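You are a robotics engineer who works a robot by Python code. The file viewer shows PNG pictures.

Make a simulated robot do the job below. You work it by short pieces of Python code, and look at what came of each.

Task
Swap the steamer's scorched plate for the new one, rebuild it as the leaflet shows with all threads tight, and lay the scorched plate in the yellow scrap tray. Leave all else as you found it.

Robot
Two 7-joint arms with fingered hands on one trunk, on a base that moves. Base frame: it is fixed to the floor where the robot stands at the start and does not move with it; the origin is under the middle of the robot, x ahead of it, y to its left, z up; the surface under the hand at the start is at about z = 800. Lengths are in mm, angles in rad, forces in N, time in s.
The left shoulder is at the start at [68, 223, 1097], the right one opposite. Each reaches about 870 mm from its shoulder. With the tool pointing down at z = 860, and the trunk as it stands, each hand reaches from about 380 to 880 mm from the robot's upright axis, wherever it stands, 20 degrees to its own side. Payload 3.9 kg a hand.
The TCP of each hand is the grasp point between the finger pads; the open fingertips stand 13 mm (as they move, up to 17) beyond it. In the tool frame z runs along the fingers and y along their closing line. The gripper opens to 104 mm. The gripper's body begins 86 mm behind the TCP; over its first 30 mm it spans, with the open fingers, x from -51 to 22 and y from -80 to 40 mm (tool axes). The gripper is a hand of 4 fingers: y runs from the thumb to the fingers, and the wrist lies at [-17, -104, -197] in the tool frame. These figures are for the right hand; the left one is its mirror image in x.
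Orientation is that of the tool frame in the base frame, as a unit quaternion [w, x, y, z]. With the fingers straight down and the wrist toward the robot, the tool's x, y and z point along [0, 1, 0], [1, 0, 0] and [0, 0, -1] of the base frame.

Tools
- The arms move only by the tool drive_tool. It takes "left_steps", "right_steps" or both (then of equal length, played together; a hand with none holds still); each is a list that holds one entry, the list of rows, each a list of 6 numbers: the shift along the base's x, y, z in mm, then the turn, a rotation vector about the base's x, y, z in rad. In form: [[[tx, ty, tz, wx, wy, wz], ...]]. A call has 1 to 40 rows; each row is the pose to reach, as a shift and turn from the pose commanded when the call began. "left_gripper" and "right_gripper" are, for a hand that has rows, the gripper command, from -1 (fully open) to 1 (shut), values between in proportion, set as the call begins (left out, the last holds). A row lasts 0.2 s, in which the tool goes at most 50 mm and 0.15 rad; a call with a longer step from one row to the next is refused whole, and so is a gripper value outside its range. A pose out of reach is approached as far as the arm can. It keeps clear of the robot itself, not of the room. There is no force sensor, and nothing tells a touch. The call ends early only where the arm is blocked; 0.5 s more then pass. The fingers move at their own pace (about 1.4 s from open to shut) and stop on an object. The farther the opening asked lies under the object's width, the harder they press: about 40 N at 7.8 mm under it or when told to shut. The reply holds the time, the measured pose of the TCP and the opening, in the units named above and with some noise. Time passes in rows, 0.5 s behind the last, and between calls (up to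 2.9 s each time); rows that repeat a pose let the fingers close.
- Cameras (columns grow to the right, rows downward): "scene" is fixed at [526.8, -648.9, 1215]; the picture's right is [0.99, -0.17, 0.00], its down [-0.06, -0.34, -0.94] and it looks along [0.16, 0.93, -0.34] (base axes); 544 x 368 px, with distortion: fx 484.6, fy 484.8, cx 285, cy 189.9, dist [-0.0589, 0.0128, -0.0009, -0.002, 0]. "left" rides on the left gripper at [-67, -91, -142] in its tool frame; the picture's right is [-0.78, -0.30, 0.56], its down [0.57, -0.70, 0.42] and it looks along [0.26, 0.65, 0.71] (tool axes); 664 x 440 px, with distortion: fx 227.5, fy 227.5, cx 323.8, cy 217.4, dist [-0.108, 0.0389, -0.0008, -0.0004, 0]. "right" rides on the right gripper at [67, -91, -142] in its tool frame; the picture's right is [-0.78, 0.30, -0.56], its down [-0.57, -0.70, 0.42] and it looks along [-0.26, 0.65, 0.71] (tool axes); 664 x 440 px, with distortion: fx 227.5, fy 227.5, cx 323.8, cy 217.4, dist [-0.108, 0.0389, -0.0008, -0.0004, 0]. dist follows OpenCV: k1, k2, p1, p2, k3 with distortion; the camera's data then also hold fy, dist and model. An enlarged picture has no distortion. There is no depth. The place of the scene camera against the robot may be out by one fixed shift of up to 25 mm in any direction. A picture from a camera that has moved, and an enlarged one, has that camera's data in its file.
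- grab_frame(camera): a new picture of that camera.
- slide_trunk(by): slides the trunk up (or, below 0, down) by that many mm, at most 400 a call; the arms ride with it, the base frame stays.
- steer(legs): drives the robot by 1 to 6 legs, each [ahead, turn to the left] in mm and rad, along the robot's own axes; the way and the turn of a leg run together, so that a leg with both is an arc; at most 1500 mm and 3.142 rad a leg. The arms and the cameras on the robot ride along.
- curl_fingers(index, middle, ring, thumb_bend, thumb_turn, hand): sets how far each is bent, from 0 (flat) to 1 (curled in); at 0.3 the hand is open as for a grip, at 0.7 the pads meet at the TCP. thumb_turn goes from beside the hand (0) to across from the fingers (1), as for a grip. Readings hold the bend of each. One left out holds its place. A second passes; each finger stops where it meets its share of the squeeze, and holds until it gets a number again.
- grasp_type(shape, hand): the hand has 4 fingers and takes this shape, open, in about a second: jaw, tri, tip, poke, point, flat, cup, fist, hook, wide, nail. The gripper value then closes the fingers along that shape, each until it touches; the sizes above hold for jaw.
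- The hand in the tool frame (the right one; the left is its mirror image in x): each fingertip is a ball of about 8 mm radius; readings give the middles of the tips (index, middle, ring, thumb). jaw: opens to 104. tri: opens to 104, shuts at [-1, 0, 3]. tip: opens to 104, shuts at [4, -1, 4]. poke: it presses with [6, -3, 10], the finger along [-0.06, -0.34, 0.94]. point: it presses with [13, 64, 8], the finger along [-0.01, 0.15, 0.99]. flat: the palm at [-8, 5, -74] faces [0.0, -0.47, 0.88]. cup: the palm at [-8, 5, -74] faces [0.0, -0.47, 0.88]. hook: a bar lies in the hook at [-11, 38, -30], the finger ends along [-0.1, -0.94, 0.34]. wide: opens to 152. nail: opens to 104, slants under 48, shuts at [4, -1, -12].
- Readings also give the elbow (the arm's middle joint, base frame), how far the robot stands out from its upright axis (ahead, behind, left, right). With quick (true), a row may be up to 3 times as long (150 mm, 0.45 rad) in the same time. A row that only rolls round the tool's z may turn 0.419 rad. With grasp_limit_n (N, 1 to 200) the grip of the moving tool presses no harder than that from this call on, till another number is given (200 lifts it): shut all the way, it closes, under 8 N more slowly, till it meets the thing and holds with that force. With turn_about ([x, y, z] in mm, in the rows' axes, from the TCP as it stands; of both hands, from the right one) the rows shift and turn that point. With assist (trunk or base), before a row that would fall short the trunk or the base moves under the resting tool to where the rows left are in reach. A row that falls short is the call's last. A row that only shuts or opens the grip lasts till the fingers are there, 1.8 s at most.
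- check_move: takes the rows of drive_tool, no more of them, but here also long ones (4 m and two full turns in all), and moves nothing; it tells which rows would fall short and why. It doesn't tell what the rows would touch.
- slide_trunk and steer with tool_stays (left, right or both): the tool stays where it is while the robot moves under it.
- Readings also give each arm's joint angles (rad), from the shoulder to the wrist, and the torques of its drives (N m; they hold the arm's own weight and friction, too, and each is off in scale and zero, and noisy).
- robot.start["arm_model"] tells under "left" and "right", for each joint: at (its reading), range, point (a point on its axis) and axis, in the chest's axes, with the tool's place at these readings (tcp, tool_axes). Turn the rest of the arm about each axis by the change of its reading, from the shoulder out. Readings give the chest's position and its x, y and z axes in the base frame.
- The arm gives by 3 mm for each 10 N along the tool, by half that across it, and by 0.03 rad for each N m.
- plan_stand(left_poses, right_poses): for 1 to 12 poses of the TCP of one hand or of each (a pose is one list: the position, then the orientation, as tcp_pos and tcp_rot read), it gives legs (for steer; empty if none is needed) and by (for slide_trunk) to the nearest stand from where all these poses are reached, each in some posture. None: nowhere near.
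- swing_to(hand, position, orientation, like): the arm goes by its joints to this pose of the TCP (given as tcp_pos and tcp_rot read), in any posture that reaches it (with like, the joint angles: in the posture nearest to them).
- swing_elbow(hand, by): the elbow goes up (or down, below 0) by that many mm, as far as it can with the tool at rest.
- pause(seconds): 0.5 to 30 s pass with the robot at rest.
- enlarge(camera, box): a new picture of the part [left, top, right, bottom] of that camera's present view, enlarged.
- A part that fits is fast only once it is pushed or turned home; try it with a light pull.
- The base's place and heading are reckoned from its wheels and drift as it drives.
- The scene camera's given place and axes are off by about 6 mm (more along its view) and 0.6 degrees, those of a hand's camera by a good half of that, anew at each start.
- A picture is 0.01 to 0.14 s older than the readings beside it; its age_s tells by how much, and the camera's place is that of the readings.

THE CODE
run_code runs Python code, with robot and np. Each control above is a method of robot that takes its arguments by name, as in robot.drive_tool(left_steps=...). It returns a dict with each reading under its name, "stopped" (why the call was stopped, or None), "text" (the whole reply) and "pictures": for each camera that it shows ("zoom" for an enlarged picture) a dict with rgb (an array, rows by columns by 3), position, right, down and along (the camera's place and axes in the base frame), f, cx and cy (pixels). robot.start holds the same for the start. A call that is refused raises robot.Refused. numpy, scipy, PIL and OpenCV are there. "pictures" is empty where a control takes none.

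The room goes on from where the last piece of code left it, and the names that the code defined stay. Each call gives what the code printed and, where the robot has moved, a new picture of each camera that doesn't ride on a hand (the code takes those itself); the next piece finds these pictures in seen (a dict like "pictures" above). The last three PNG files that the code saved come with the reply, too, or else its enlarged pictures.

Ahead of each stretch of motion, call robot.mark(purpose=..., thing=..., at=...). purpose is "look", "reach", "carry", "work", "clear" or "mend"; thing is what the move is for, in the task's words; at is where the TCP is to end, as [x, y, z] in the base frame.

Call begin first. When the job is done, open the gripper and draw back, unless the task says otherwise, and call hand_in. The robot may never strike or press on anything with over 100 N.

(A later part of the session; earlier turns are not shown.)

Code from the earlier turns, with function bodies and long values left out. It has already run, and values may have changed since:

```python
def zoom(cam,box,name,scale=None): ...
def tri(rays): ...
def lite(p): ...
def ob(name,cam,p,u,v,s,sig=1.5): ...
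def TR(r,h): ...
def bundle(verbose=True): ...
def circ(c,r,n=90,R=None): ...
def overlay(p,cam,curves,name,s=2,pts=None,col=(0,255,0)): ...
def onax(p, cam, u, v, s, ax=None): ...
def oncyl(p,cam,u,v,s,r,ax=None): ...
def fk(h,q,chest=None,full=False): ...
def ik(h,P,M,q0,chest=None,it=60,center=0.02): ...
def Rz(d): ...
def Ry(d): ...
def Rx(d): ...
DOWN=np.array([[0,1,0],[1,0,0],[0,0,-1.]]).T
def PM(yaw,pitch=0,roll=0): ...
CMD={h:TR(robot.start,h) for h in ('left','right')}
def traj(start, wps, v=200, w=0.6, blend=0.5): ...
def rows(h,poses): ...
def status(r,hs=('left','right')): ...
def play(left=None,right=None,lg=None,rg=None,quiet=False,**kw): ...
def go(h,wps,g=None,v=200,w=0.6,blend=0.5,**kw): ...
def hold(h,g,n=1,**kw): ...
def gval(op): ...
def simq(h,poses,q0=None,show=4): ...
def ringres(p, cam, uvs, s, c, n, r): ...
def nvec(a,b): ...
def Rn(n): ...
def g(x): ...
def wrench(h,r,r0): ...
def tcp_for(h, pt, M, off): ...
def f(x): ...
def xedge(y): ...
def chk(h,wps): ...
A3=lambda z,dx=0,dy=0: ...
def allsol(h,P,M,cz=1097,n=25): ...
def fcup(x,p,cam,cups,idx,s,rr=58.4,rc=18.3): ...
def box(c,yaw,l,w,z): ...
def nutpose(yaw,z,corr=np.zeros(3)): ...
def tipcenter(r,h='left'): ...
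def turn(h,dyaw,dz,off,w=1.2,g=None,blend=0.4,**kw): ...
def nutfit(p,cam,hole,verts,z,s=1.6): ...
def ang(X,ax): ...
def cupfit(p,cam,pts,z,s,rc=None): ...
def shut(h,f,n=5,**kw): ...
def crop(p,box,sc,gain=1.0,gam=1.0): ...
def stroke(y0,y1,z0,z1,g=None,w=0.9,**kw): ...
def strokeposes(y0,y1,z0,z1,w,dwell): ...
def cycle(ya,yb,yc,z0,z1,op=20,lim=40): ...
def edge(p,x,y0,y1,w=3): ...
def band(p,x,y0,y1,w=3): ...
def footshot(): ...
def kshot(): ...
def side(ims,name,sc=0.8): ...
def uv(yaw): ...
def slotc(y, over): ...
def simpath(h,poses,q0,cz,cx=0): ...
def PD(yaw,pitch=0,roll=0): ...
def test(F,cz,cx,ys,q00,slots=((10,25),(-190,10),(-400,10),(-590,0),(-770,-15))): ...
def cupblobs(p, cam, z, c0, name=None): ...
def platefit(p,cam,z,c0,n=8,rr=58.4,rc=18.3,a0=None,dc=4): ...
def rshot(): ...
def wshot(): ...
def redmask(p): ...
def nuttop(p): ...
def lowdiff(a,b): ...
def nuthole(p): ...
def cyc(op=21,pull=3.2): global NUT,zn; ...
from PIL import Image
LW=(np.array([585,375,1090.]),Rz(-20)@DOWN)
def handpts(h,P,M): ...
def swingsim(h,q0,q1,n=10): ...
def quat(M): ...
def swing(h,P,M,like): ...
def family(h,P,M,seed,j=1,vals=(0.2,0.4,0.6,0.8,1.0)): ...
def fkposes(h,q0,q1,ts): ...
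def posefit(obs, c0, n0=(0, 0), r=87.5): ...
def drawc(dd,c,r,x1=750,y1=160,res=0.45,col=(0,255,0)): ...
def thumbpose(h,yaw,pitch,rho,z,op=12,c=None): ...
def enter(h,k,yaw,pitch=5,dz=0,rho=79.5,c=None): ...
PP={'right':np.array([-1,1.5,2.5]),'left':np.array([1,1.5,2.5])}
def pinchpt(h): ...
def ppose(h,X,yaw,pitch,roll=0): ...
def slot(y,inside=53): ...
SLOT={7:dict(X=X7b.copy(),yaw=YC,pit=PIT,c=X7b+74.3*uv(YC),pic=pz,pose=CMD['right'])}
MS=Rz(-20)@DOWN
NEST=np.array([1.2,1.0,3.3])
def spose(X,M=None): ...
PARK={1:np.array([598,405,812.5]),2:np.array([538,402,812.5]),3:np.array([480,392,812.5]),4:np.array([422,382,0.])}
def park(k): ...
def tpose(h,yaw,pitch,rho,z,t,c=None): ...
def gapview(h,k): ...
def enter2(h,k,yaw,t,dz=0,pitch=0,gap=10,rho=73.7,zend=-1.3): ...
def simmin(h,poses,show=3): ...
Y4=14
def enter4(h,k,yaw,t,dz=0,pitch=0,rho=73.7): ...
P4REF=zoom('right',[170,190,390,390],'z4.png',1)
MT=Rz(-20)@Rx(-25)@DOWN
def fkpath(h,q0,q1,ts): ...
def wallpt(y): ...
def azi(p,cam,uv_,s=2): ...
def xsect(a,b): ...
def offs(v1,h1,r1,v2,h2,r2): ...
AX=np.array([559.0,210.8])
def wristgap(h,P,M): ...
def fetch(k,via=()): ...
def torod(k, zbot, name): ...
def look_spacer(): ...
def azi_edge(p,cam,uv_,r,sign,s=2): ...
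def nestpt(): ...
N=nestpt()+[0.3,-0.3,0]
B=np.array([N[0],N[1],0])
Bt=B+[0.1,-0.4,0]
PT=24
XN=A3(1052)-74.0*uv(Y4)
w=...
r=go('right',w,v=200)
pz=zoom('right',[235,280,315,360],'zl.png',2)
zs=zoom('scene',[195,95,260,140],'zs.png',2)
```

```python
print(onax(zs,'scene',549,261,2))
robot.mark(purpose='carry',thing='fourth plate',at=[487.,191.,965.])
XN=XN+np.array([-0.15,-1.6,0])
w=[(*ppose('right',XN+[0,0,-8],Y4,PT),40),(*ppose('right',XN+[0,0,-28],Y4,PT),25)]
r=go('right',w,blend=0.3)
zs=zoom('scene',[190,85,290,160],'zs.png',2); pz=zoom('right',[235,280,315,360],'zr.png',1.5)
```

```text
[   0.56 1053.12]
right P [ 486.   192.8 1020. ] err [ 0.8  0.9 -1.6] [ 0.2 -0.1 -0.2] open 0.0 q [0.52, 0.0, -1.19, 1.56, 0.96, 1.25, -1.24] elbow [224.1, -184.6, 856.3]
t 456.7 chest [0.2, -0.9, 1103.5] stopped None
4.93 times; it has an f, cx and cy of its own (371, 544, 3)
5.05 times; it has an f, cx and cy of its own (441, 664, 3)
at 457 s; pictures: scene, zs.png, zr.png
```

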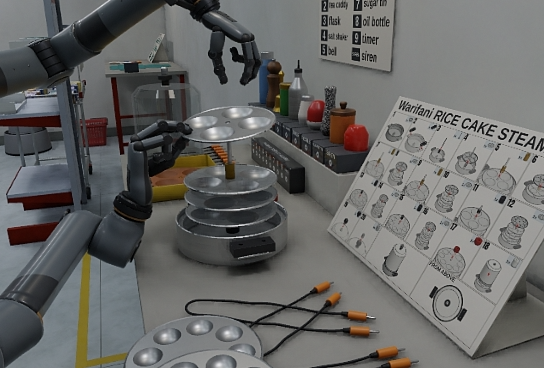

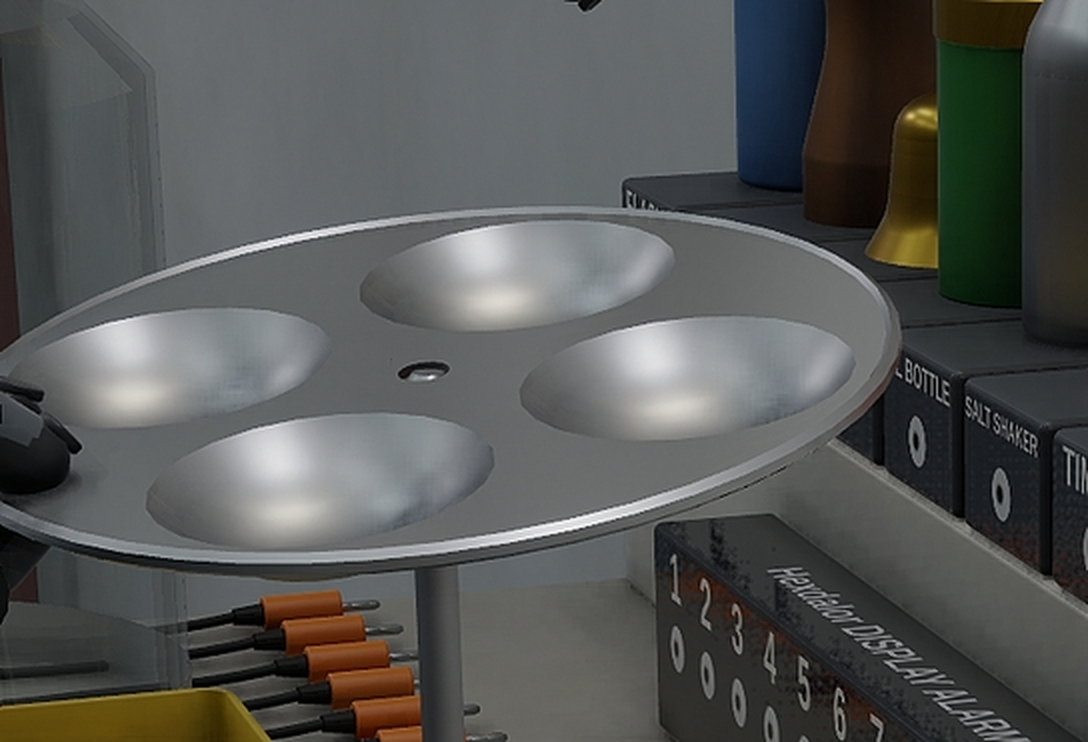

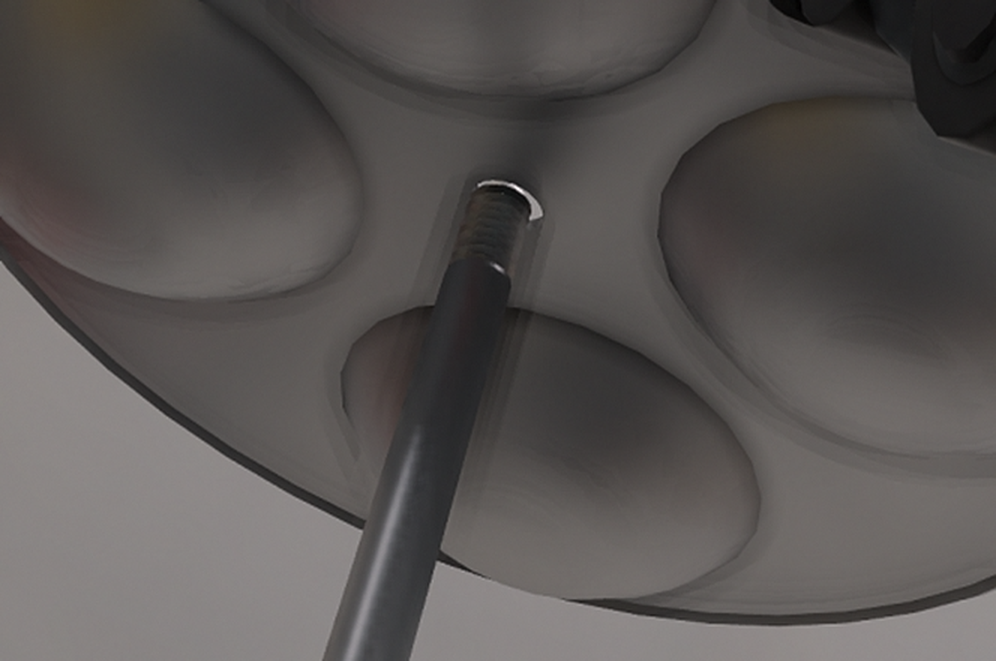

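```python
k=2/1.5
d=offs((zs,'scene'),(424,372),[(436.5,590),(442.5,730)],(pz,'right'),(509*k,207*k),[(499*k,212*k),(480*k,275*k),(370*k,650*k)])
print(d, onax(zs,'scene',424,372,2))
zs=zoom('scene',[215,110,245,135],'zs.png',2); pz=zoom('right',[262,292,290,322],'zr.png',1.5)
```

```text
hole [558.76 211.07] rod [[559.47, 211.97], [559.47, 212.03], [559.47, 212.03], [559.52, 211.96], [559.52, 212.02], [559.52, 212.03]]
[0.7 0.9] [  -0.26 1032.36]
14.80 times; it has an f, cx and cy of its own (371, 544, 3)
8.70 times; it has an f, cx and cy of its own (441, 664, 3)
at 457 s; pictures: zs.png, zr.png
```

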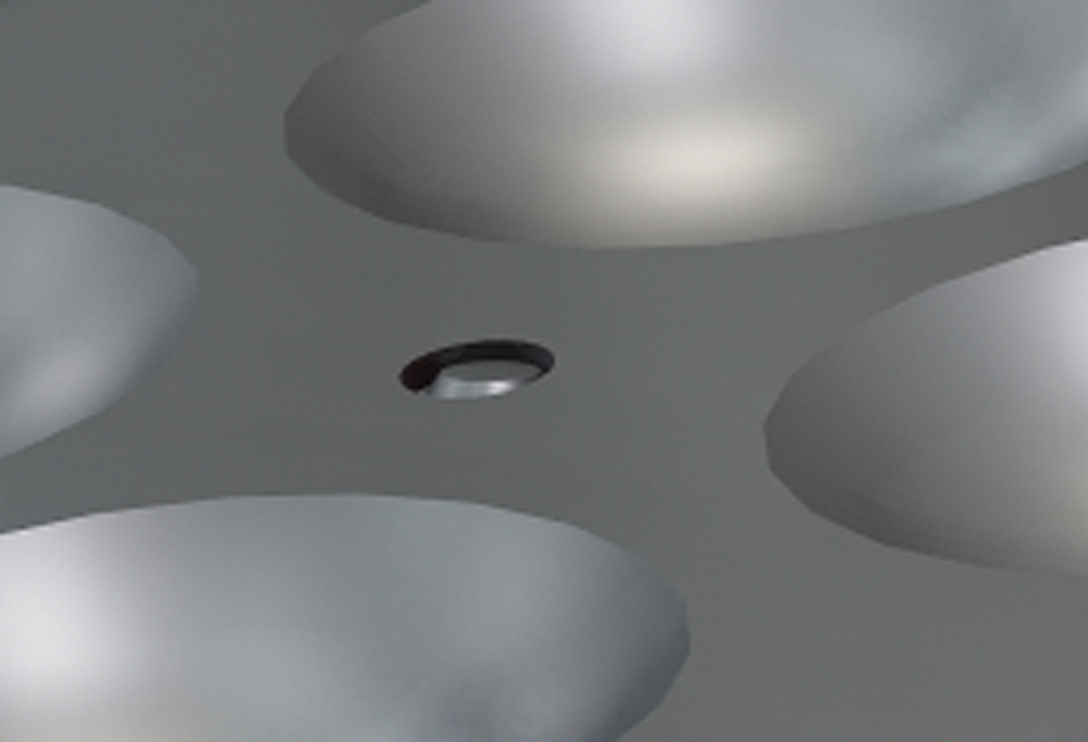

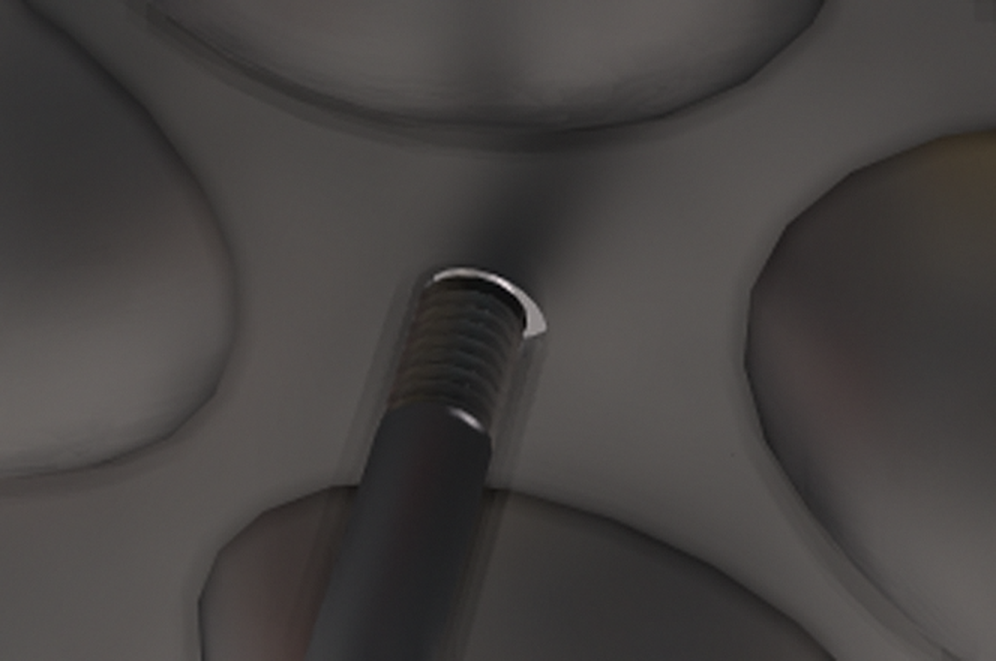

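```python
XN=XN+np.array([0.3,0.9,0])
w=[(*ppose('right',XN+[0,0,-21],Y4,PT),20),(*ppose('right',XN+[0,0,-27],Y4,PT),15)]
r=go('right',w,blend=0.3)
zs=zoom('scene',[190,85,290,160],'zs.png',2); pz=zoom('right',[235,280,315,360],'zr.png',1.5)
```

```text
right P [ 484.8  192.9 1022.2] err [-0.7  0.1 -0.4] [ 0.1 -0.1 -0.1] open 0.0 q [0.52, -0.0, -1.19, 1.56, 0.96, 1.25, -1.24] elbow [220.7, -183.5, 854.6]
t 458.1 chest [0.2, -0.9, 1103.6] stopped None
4.93 times; it has an f, cx and cy of its own (371, 544, 3)
5.05 times; it has an f, cx and cy of its own (441, 664, 3)
at 458 s; pictures: scene, zs.png, zr.png
```

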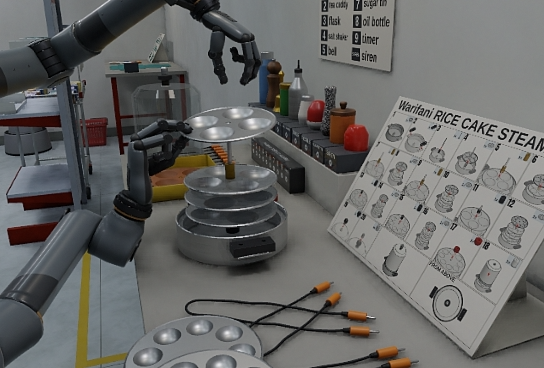

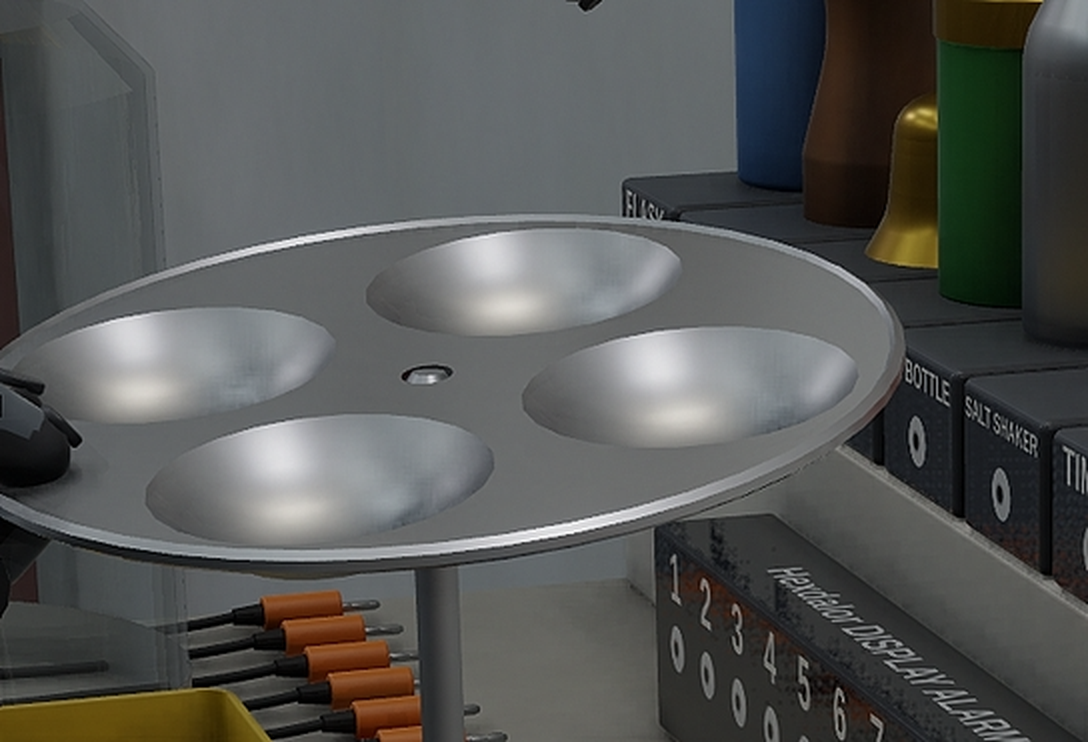

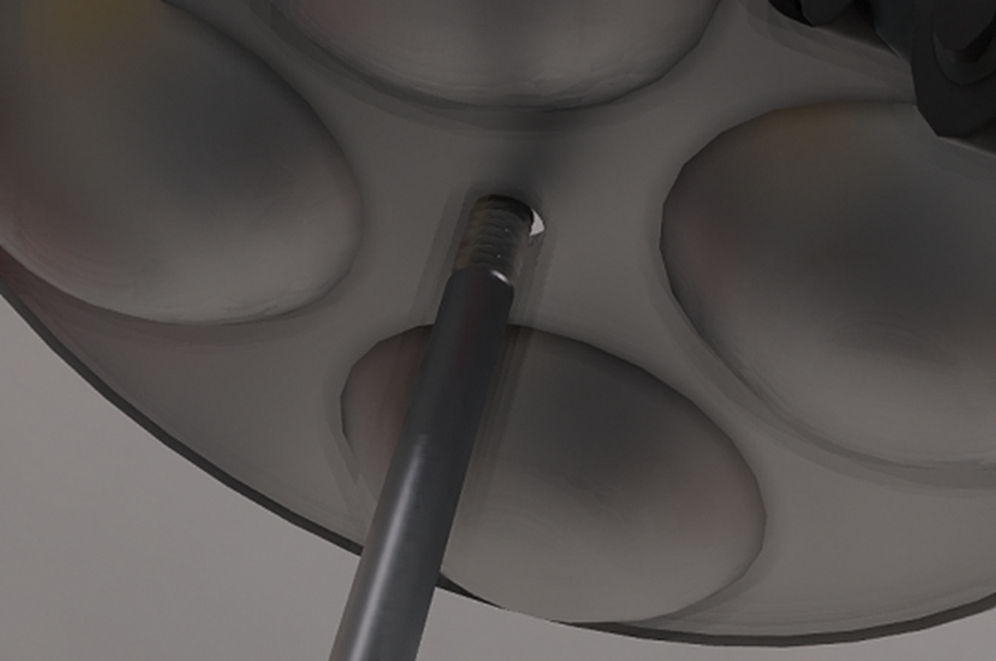

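```python
XN=XN+np.array([-0.1,0.9,0])
w=[(*ppose('right',XN+[0,0,-25],Y4,PT),10),(*ppose('right',XN+[0,0,-29],Y4,PT),10)]
r=go('right',w,blend=0.3)
zs=zoom('scene',[190,85,290,160],'zs.png',2); pz=zoom('right',[235,280,315,360],'zr.png',1.5)
```

```text
right P [ 485.6  192.9 1019.1] err [ 0.2 -0.8 -1.5] [ 0.1 -0.1 -0.1] open 0.0 q [0.52, -0.0, -1.19, 1.55, 0.95, 1.25, -1.24] elbow [221.3, -182.1, 856.2]
t 459.2 chest [0.2, -0.9, 1103.6] stopped None
4.93 times; it has an f, cx and cy of its own (371, 544, 3)
5.05 times; it has an f, cx and cy of its own (441, 664, 3)
at 459 s; pictures: scene, zs.png, zr.png
```

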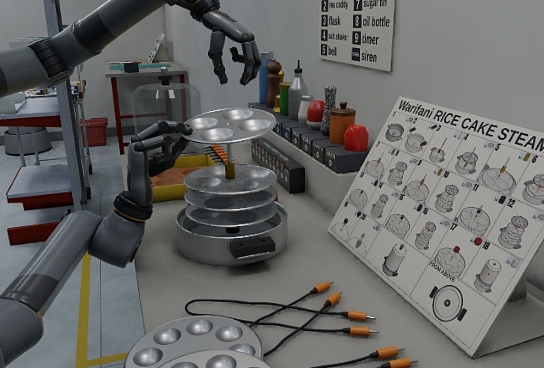

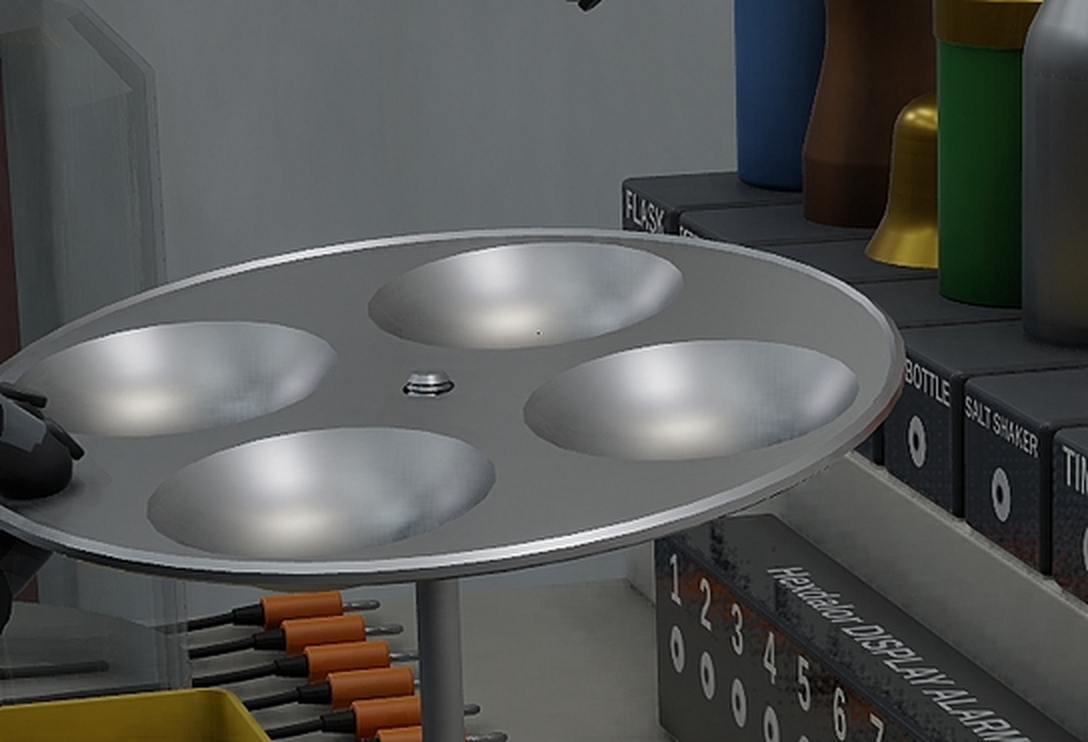

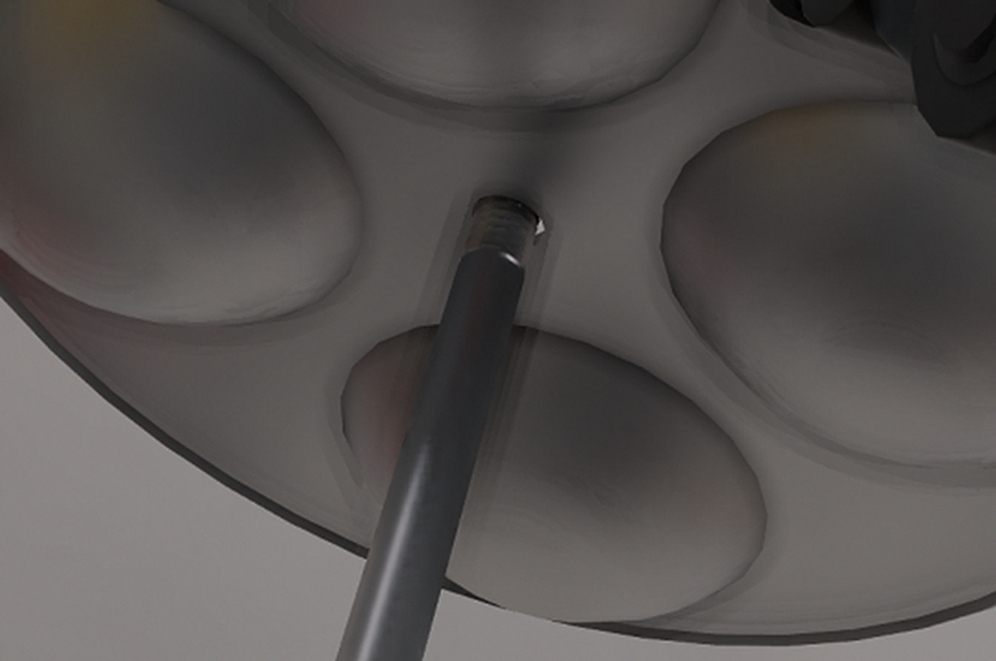

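```python
for z in (1010,990,975,965,960):
    print(z,[round(wristgap('right',*ppose('right',[XN[0],XN[1],z],Y4,p)),0) for p in (24,18,15,12,9,6,3,0)])
print(XN,np.linalg.norm(XN[:2]-AX))
```

```text
1010 [np.float64(43.0), np.float64(67.0), np.float64(78.0), np.float64(90.0), np.float64(102.0), np.float64(114.0), np.float64(125.0), np.float64(137.0)]
990 [np.float64(31.0), np.float64(54.0), np.float64(65.0), np.float64(77.0), np.float64(88.0), np.float64(100.0), np.float64(111.0), np.float64(122.0)]
975 [np.float64(28.0), np.float64(48.0), np.float64(58.0), np.float64(69.0), np.float64(80.0), np.float64(91.0), np.float64(102.0), np.float64(112.0)]
965 [np.float64(28.0), np.float64(46.0), np.float64(55.0), np.float64(65.0), np.float64(75.0), np.float64(86.0), np.float64(96.0), np.float64(107.0)]
960 [np.float64(28.0), np.float64(46.0), np.float64(54.0), np.float64(64.0), np.float64(74.0), np.float64(83.0), np.float64(94.0), np.float64(104.0)]
[ 487.25  193.1  1052.  ] 73.90332484750468
at 459 s; pictures: none, as the robot has not moved
```

```python
def pp4(z,p,out=0): return ppose('right',np.array([XN[0],XN[1],z])-out*uv(Y4),Y4,p)
w=[(*pp4(1016,18,0.3),40),(*pp4(985,15,0.3),60),(*pp4(970,10,-0.2),50),(*pp4(965,4,0),30),(*pp4(963,0,0.1),30)]
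print([round(wristgap('right',*x[:2])) for x in w]); assert chk('right',w)
r=go('right',w,w=0.35,blend=0.3)
zs=zoom('scene',[160,120,300,220],'zs.png',2); print(r['right_fingertips'])
```

```text
[71, 63, 74, 93, 105]
every row is in reach
right P [484.  193.  961.6] err [-0.5 -0.4  0.1] [-0.1 -0.2  0. ] open 0.0 q [0.26, 0.0, -1.13, 1.8, 1.24, 0.96, -1.51] elbow [157.3, -193.8, 826.7]
t 461.6 chest [0.1, -1.0, 1104.1] stopped None
3.70 times; it has an f, cx and cy of its own (371, 544, 3)
[[7.3, 4.6, 2.7], [-11.1, 4.5, 3.1], [-29.5, -3.2, -64.7], [-1.1, -6.6, 2.2]]
at 462 s; pictures: scene, zs.png
```

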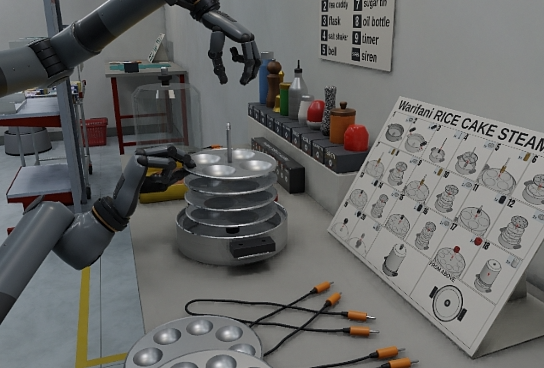

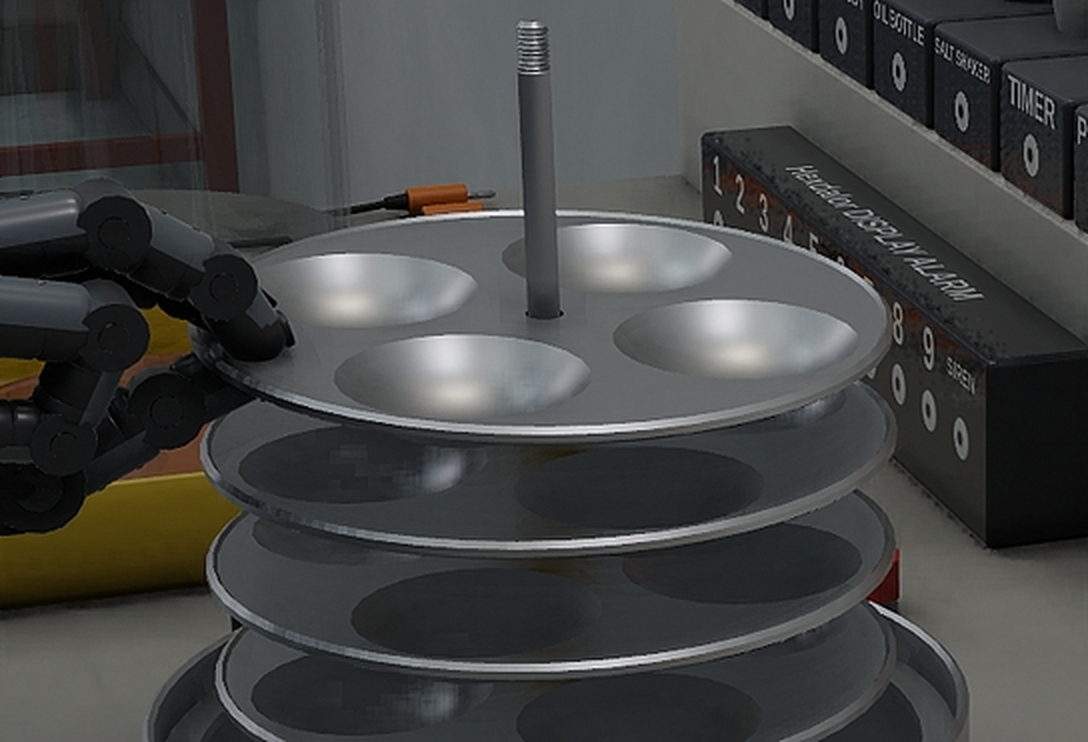

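```python
robot.mark(purpose='clear',thing='fourth plate',at=[450.,184.,956.])
X0=pinchpt('right')
t=[CMD['right']]*2+traj(CMD['right'],[(*ppose('right',X0+[0,0,-4]-4*uv(Y4),Y4,0),25),(*ppose('right',X0+[0,0,-6]-34*uv(Y4),Y4,0),60)],blend=0.3)
r=play(right=t,rg=gval(10))
zs=zoom('scene',[160,120,300,220],'zs.png',2); print(r['right_fingertips'])
pl=robot.grab_frame(camera='left')['pictures']['left']; Image.fromarray(pl['rgb']).resize((1328,880)).save('l.png')
for k in (5,6,7): print(k,{a:b for a,b in SLOT[k].items() if a!='pic'})
```

```text
right P [451.7 186.2 953.3] err [ 0.2  1.  -2.2] [-0.  -0.1 -0. ] open 10.5 q [0.21, 0.05, -1.2, 1.87, 1.21, 1.0, -1.55] elbow [137.3, -207.8, 819.0]
t 464.4 chest [0.1, -1.0, 1103.5] stopped None
3.70 times; it has an f, cx and cy of its own (371, 544, 3)
[[7.3, 13.0, 4.7], [-10.6, 13.2, 4.1], [-29.9, -7.0, -53.4], [0.2, -13.4, 2.5]]
5 {'X': array([ 425.89, -242.84,  818.  ]), 'yaw': 8, 'pit': 17, 'c': array([ 499.47, -232.5 ,  818.  ]), 'pose': (array([ 391.95, -246.6 ,  816.01]), array([[-0.14, -0.21,  0.97],
       [ 0.99, -0.03,  0.14],
       [ 0.  ,  0.98,  0.21]]))}
6 {'X': array([ 411.18, -154.65,  810.5 ]), 'yaw': 9, 'pit': 18, 'c': array([ 484.76, -143.  ,  810.5 ]), 'pose': (array([ 377.31, -159.01,  808.51]), array([[-0.16, -0.21,  0.97],
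       [ 0.99, -0.03,  0.15],
       [ 0.  ,  0.98,  0.21]]))}
7 {'X': array([ 439.99, -325.89,  809.3 ]), 'yaw': 3, 'pit': 18, 'c': array([ 514.18, -322.  ,  809.3 ]), 'pose': (array([ 405.85, -326.68,  807.31]), array([[-0.05, -0.21,  0.98],
       [ 1.  , -0.01,  0.05],
       [ 0.  ,  0.98,  0.21]]))}
at 464 s; pictures: scene, zs.png, l.png
```

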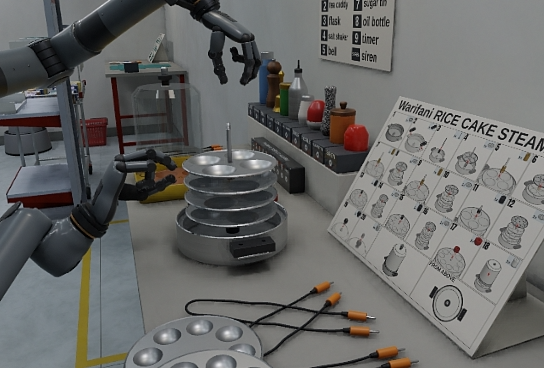

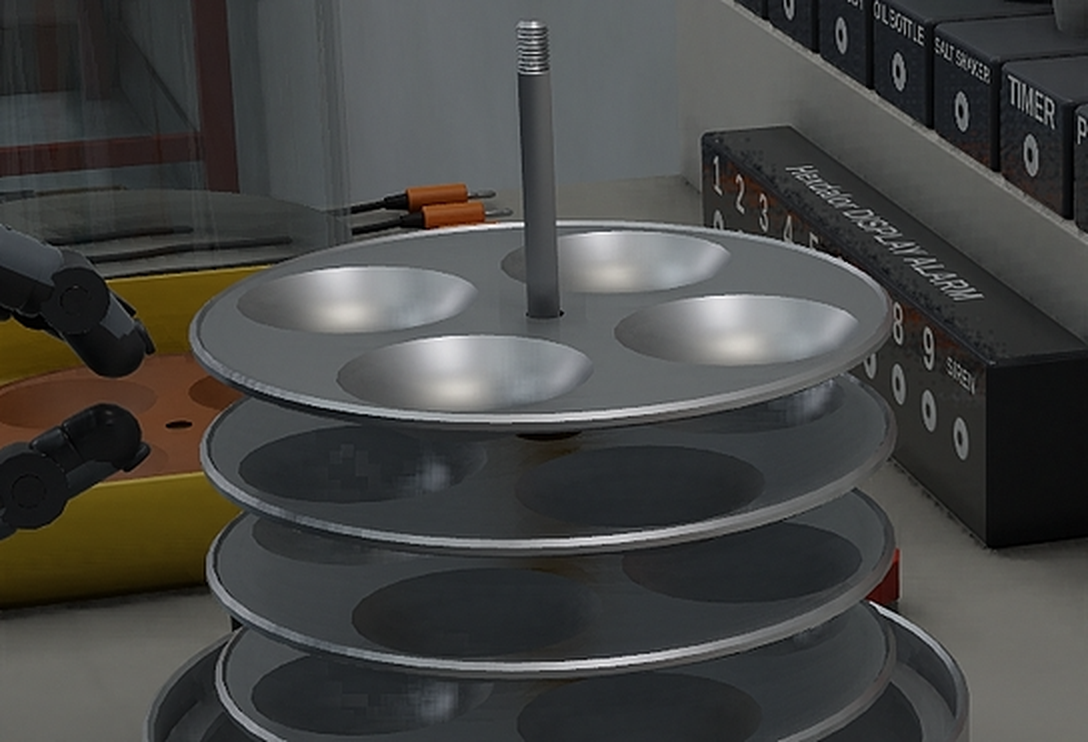

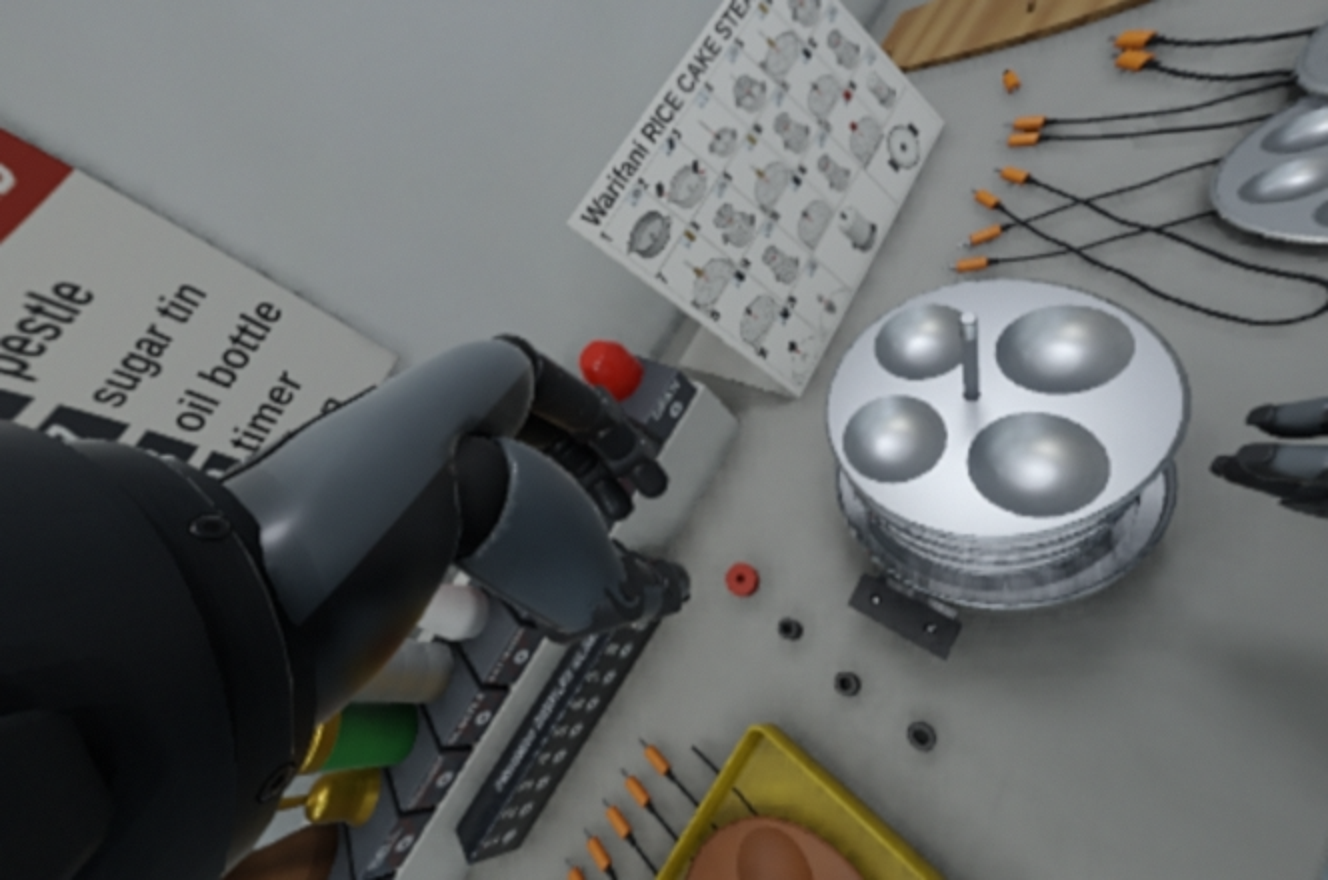

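```python
pk=zoom('left',[400,120,620,290],'zl.png',1)
print(platefit(pk,'left',958.5,AX+[0.7,2.2],n=4,rr=50.3,rc=30))
print(platefit(zs,'scene',958.5,AX,n=4,rr=50.3,rc=30))
print(onax(zs,'scene',533,25,2),onax(zs,'scene',545,315,2))
print(PARK, MS.round(2), NEST, LW)
```

```text
2.42 times; it has an f, cx and cy of its own (441, 664, 3)
(array([561.36, 212.5 ,  64.05]), np.float64(5.72853462044236))
(array([559.85, 213.69,  64.09]), np.float64(4.698694127948688))
[   0.72 1031.02] [  0.77 958.85]
{1: array([598. , 405. , 812.5]), 2: array([538., 402., 813.]), 3: array([480. , 392. , 812.5]), 4: array([425. , 378. , 816.6])} [[ 0.34  0.94  0.  ]
 [ 0.94 -0.34  0.  ]
 [ 0.    0.   -1.  ]] [1.2 1.  3.3] (array([ 585.,  375., 1090.]), array([[ 0.34,  0.94,  0.  ],
       [ 0.94, -0.34,  0.  ],
       [ 0.  ,  0.  , -1.  ]]))
at 464 s; pictures: zl.png
```

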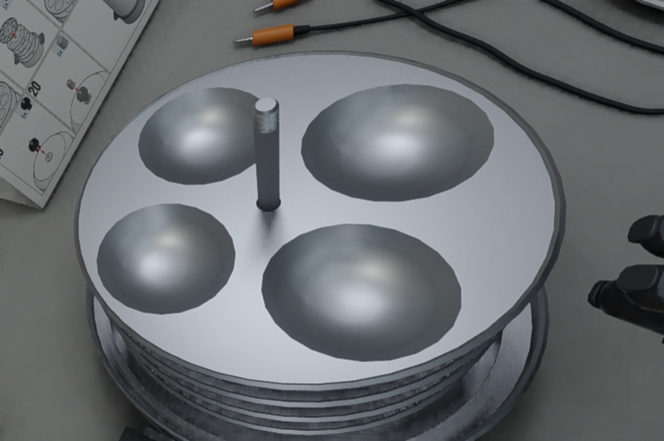

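```python
robot.mark(purpose='reach',thing='black spacer',at=[*map(float,PARK[3])])
fetch(3)
```

```text
every row is in reach
left P [477.7 391.9 816.8] err [-0.9  0.7  1. ] [0.2 0.1 0. ] open 26.0 q [-0.34, 1.3, 0.12, 2.16, 1.19, -0.9, 0.11] elbow [39.8, 501.9, 1030.6]
t 467.2 chest [0.0, -1.0, 1103.5] stopped None
3.89 times; it has an f, cx and cy of its own (441, 664, 3)
then [479.5 392.1 816.6]
at 467 s; pictures: scene, zl1.png
```

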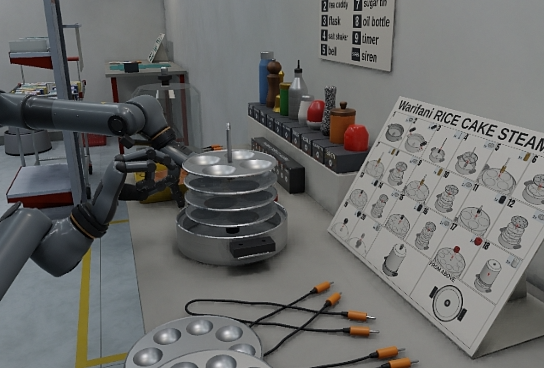

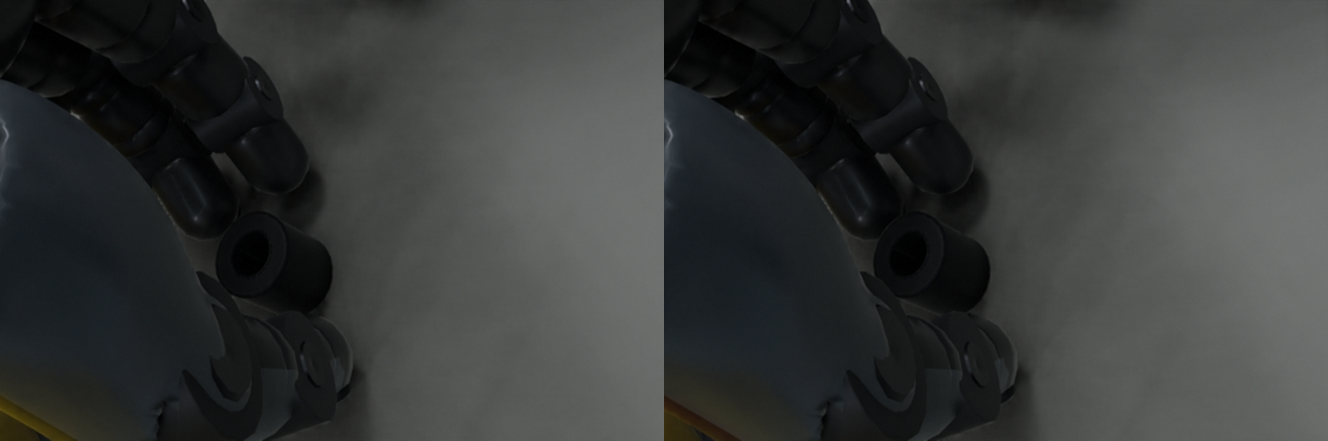

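```python
zs,pz=torod(3,13,'black spacer')
```

```text
10.0 [[-7.9, 11.3, 3.7], [10.6, 12.7, 5.0], [30.1, -7.0, -61.1], [-0.2, -13.3, 1.8]]
every row is in reach
left P [ 556.9  209.  1054.7] err [-0.9 -0.4 -0.6] [0.2 0.1 0. ] open 9.4 q [0.92, 1.35, -0.48, 2.14, 1.38, -1.38, 0.63] elbow [224.9, 476.3, 1113.3]
t 472.5 chest [0.0, -1.1, 1103.4] stopped None
[[-7.9, 11.3, 3.7], [10.6, 12.7, 5.0], [30.1, -5.2, -60.6], [0.4, -13.0, 2.9]]
8.21 times; it has an f, cx and cy of its own (371, 544, 3)
6.20 times; it has an f, cx and cy of its own (441, 664, 3)
at 472 s; pictures: scene, zs.png, zl.png
```

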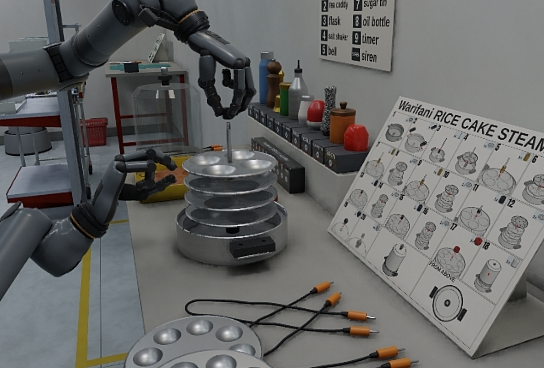

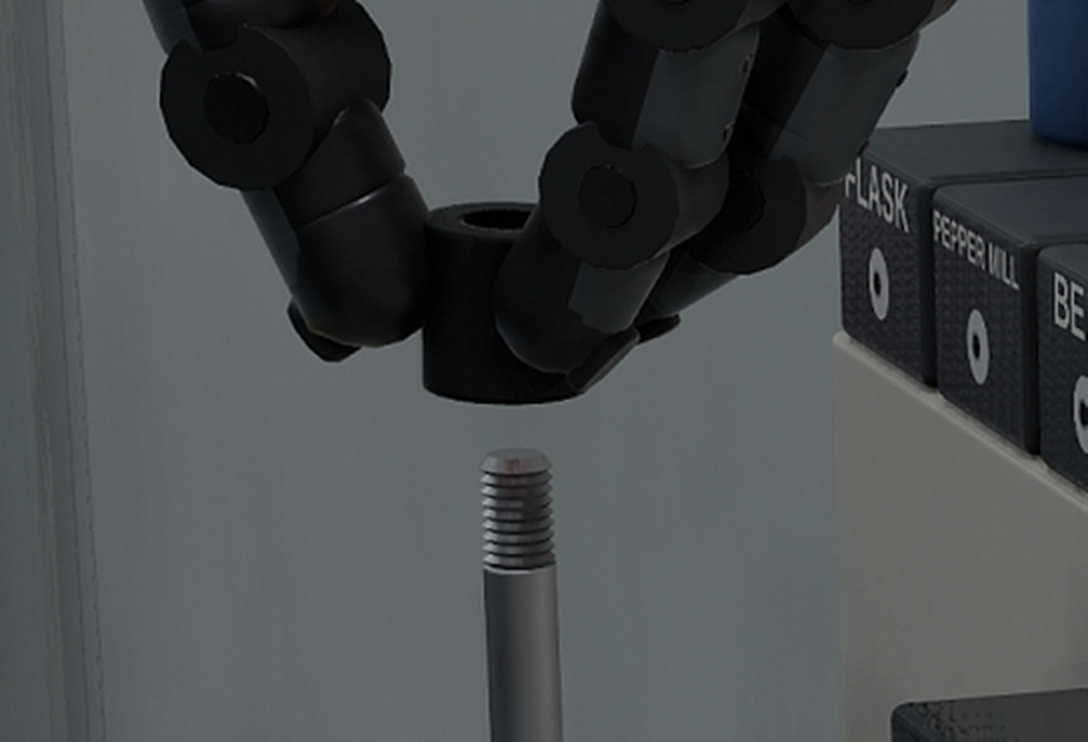

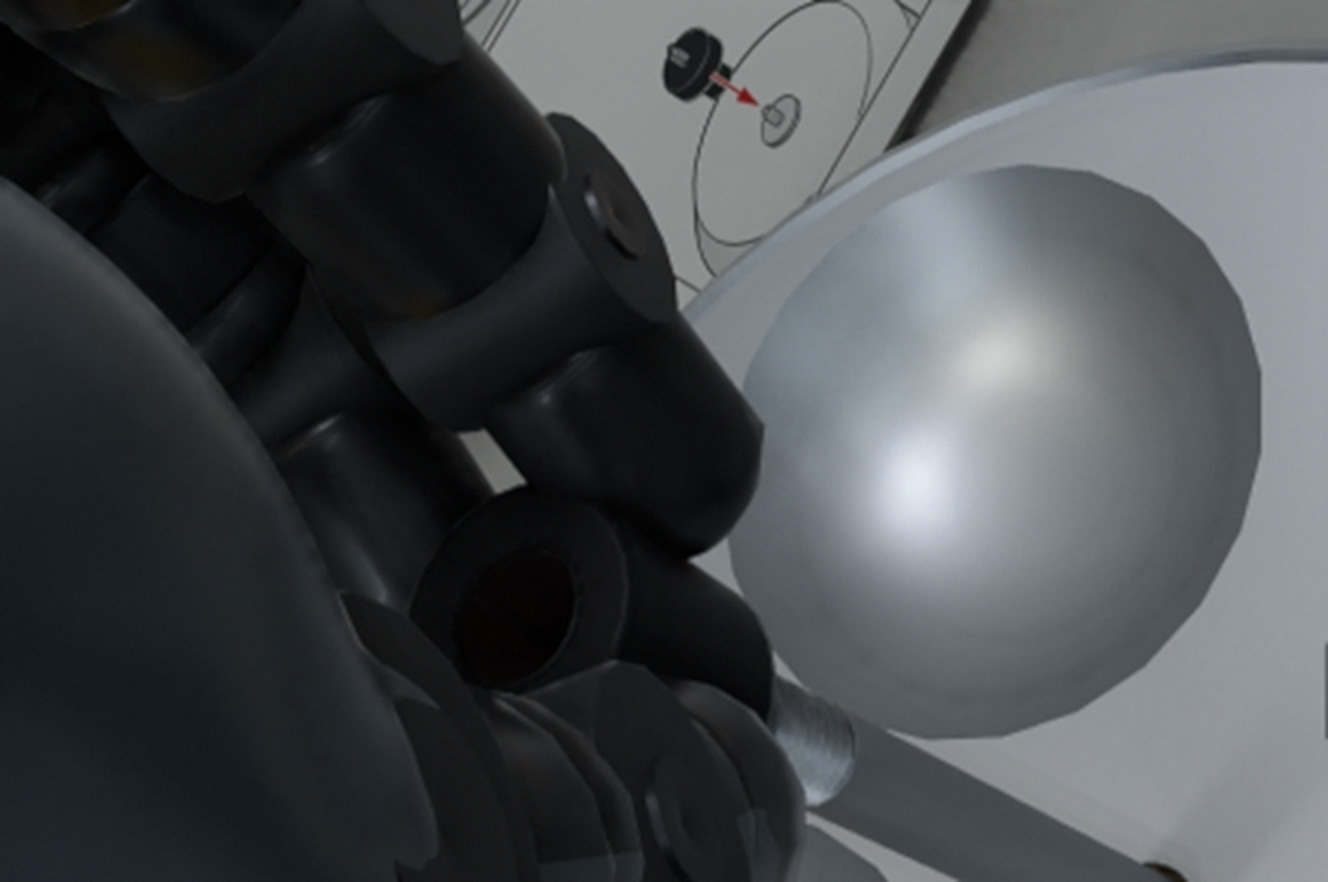

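```python
d=offs((zs,'scene'),(504.5,385),[(517,480),(527,740)],(pz,'left'),(517,615),[(812,742),(985,835)])
print(d)
for s in (1,-1):
    try:
        print(s,xsect(azi(zs,'scene',(504.5,385)),azi_edge(pz,'left',(722,581),9*s)),xsect(azi(zs,'scene',(517,480)),azi_edge(pz,'left',(1000,789),4*s)))
    except Exception as e: print(e)
im=Image.fromarray(np.clip(pz['rgb'].astype(float)**0.7*5.5,0,255).astype(np.uint8)).resize((1328,882),Image.LANCZOS); im.save('zl.png')
```

```text
hole [558.69 211.37] rod [[559.56, 210.61], [559.6, 211.22], [559.5, 210.59], [559.54, 211.2]]
[ 0.88 -0.76]
azi_edge() missing 1 required positional argument: 'sign'
azi_edge() missing 1 required positional argument: 'sign'
at 472 s; pictures: zl.png
```

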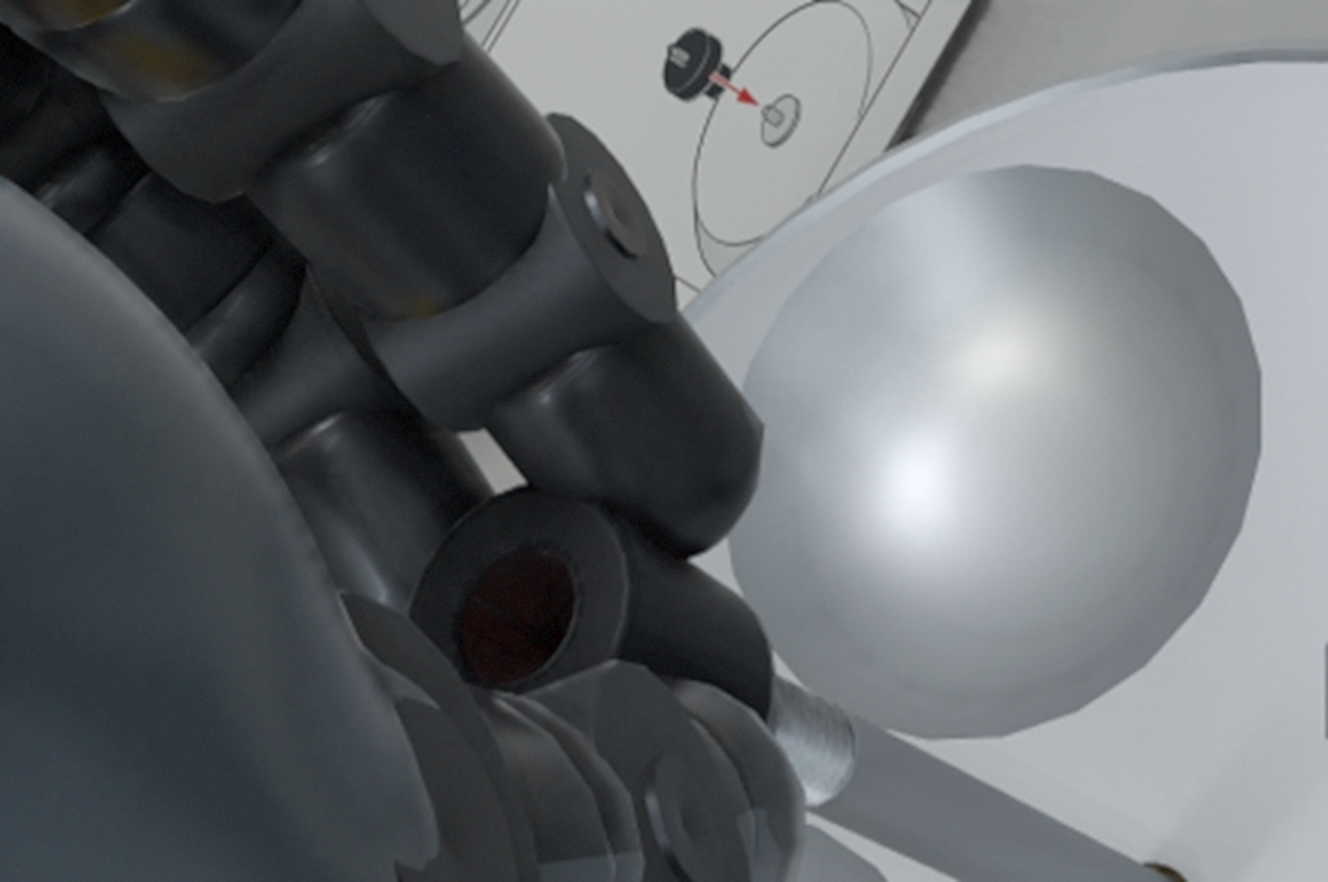

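```python
for s in (1,-1):
    print(s,xsect(azi(zs,'scene',(504.5,385)),azi_edge(pz,'left',(722,581),9,s)).round(2),xsect(azi(zs,'scene',(517,480)),azi_edge(pz,'left',(1000,789),4,s)).round(2))
print(offs((zs,'scene'),(503,218),[(517,480)],(pz,'left'),(517,615),[(830,757),(980,833)]))
```

```text
1 [558.75 212.44] [559.62 211.5 ]
-1 [557.62 193.99] [559.09 203.06]
hole [559.27 211.56] rod [[559.59, 211.04], [559.6, 211.25]]
[ 0.32 -0.52]
at 472 s; pictures: none, as the robot has not moved
```

```python
N0=nestpt()+[0.8,-0.6,0]; print(N0)
r=go('left',[(*spose(N0+[0,0,-3]),20),(*spose(N0+[0,0,-15]),20)],blend=0.3); print(r['left_fingertips'])
zs,pz=look_spacer()
```

```text
[ 560.   209.6 1052. ]
left P [ 558.5  208.1 1039.7] err [-0.1 -0.7 -0.6] [0.2 0.1 0. ] open 10.1 q [0.88, 1.35, -0.49, 2.16, 1.35, -1.35, 0.63] elbow [221.9, 477.0, 1108.7]
t 474.2 chest [0.0, -1.2, 1103.4] stopped None
[[-7.9, 11.3, 3.7], [10.6, 13.0, 2.0], [29.9, -6.8, -61.3], [-0.7, -13.8, 2.9]]
8.21 times; it has an f, cx and cy of its own (371, 544, 3)
6.20 times; it has an f, cx and cy of its own (441, 664, 3)
at 474 s; pictures: scene, zs.png, zl.png
```

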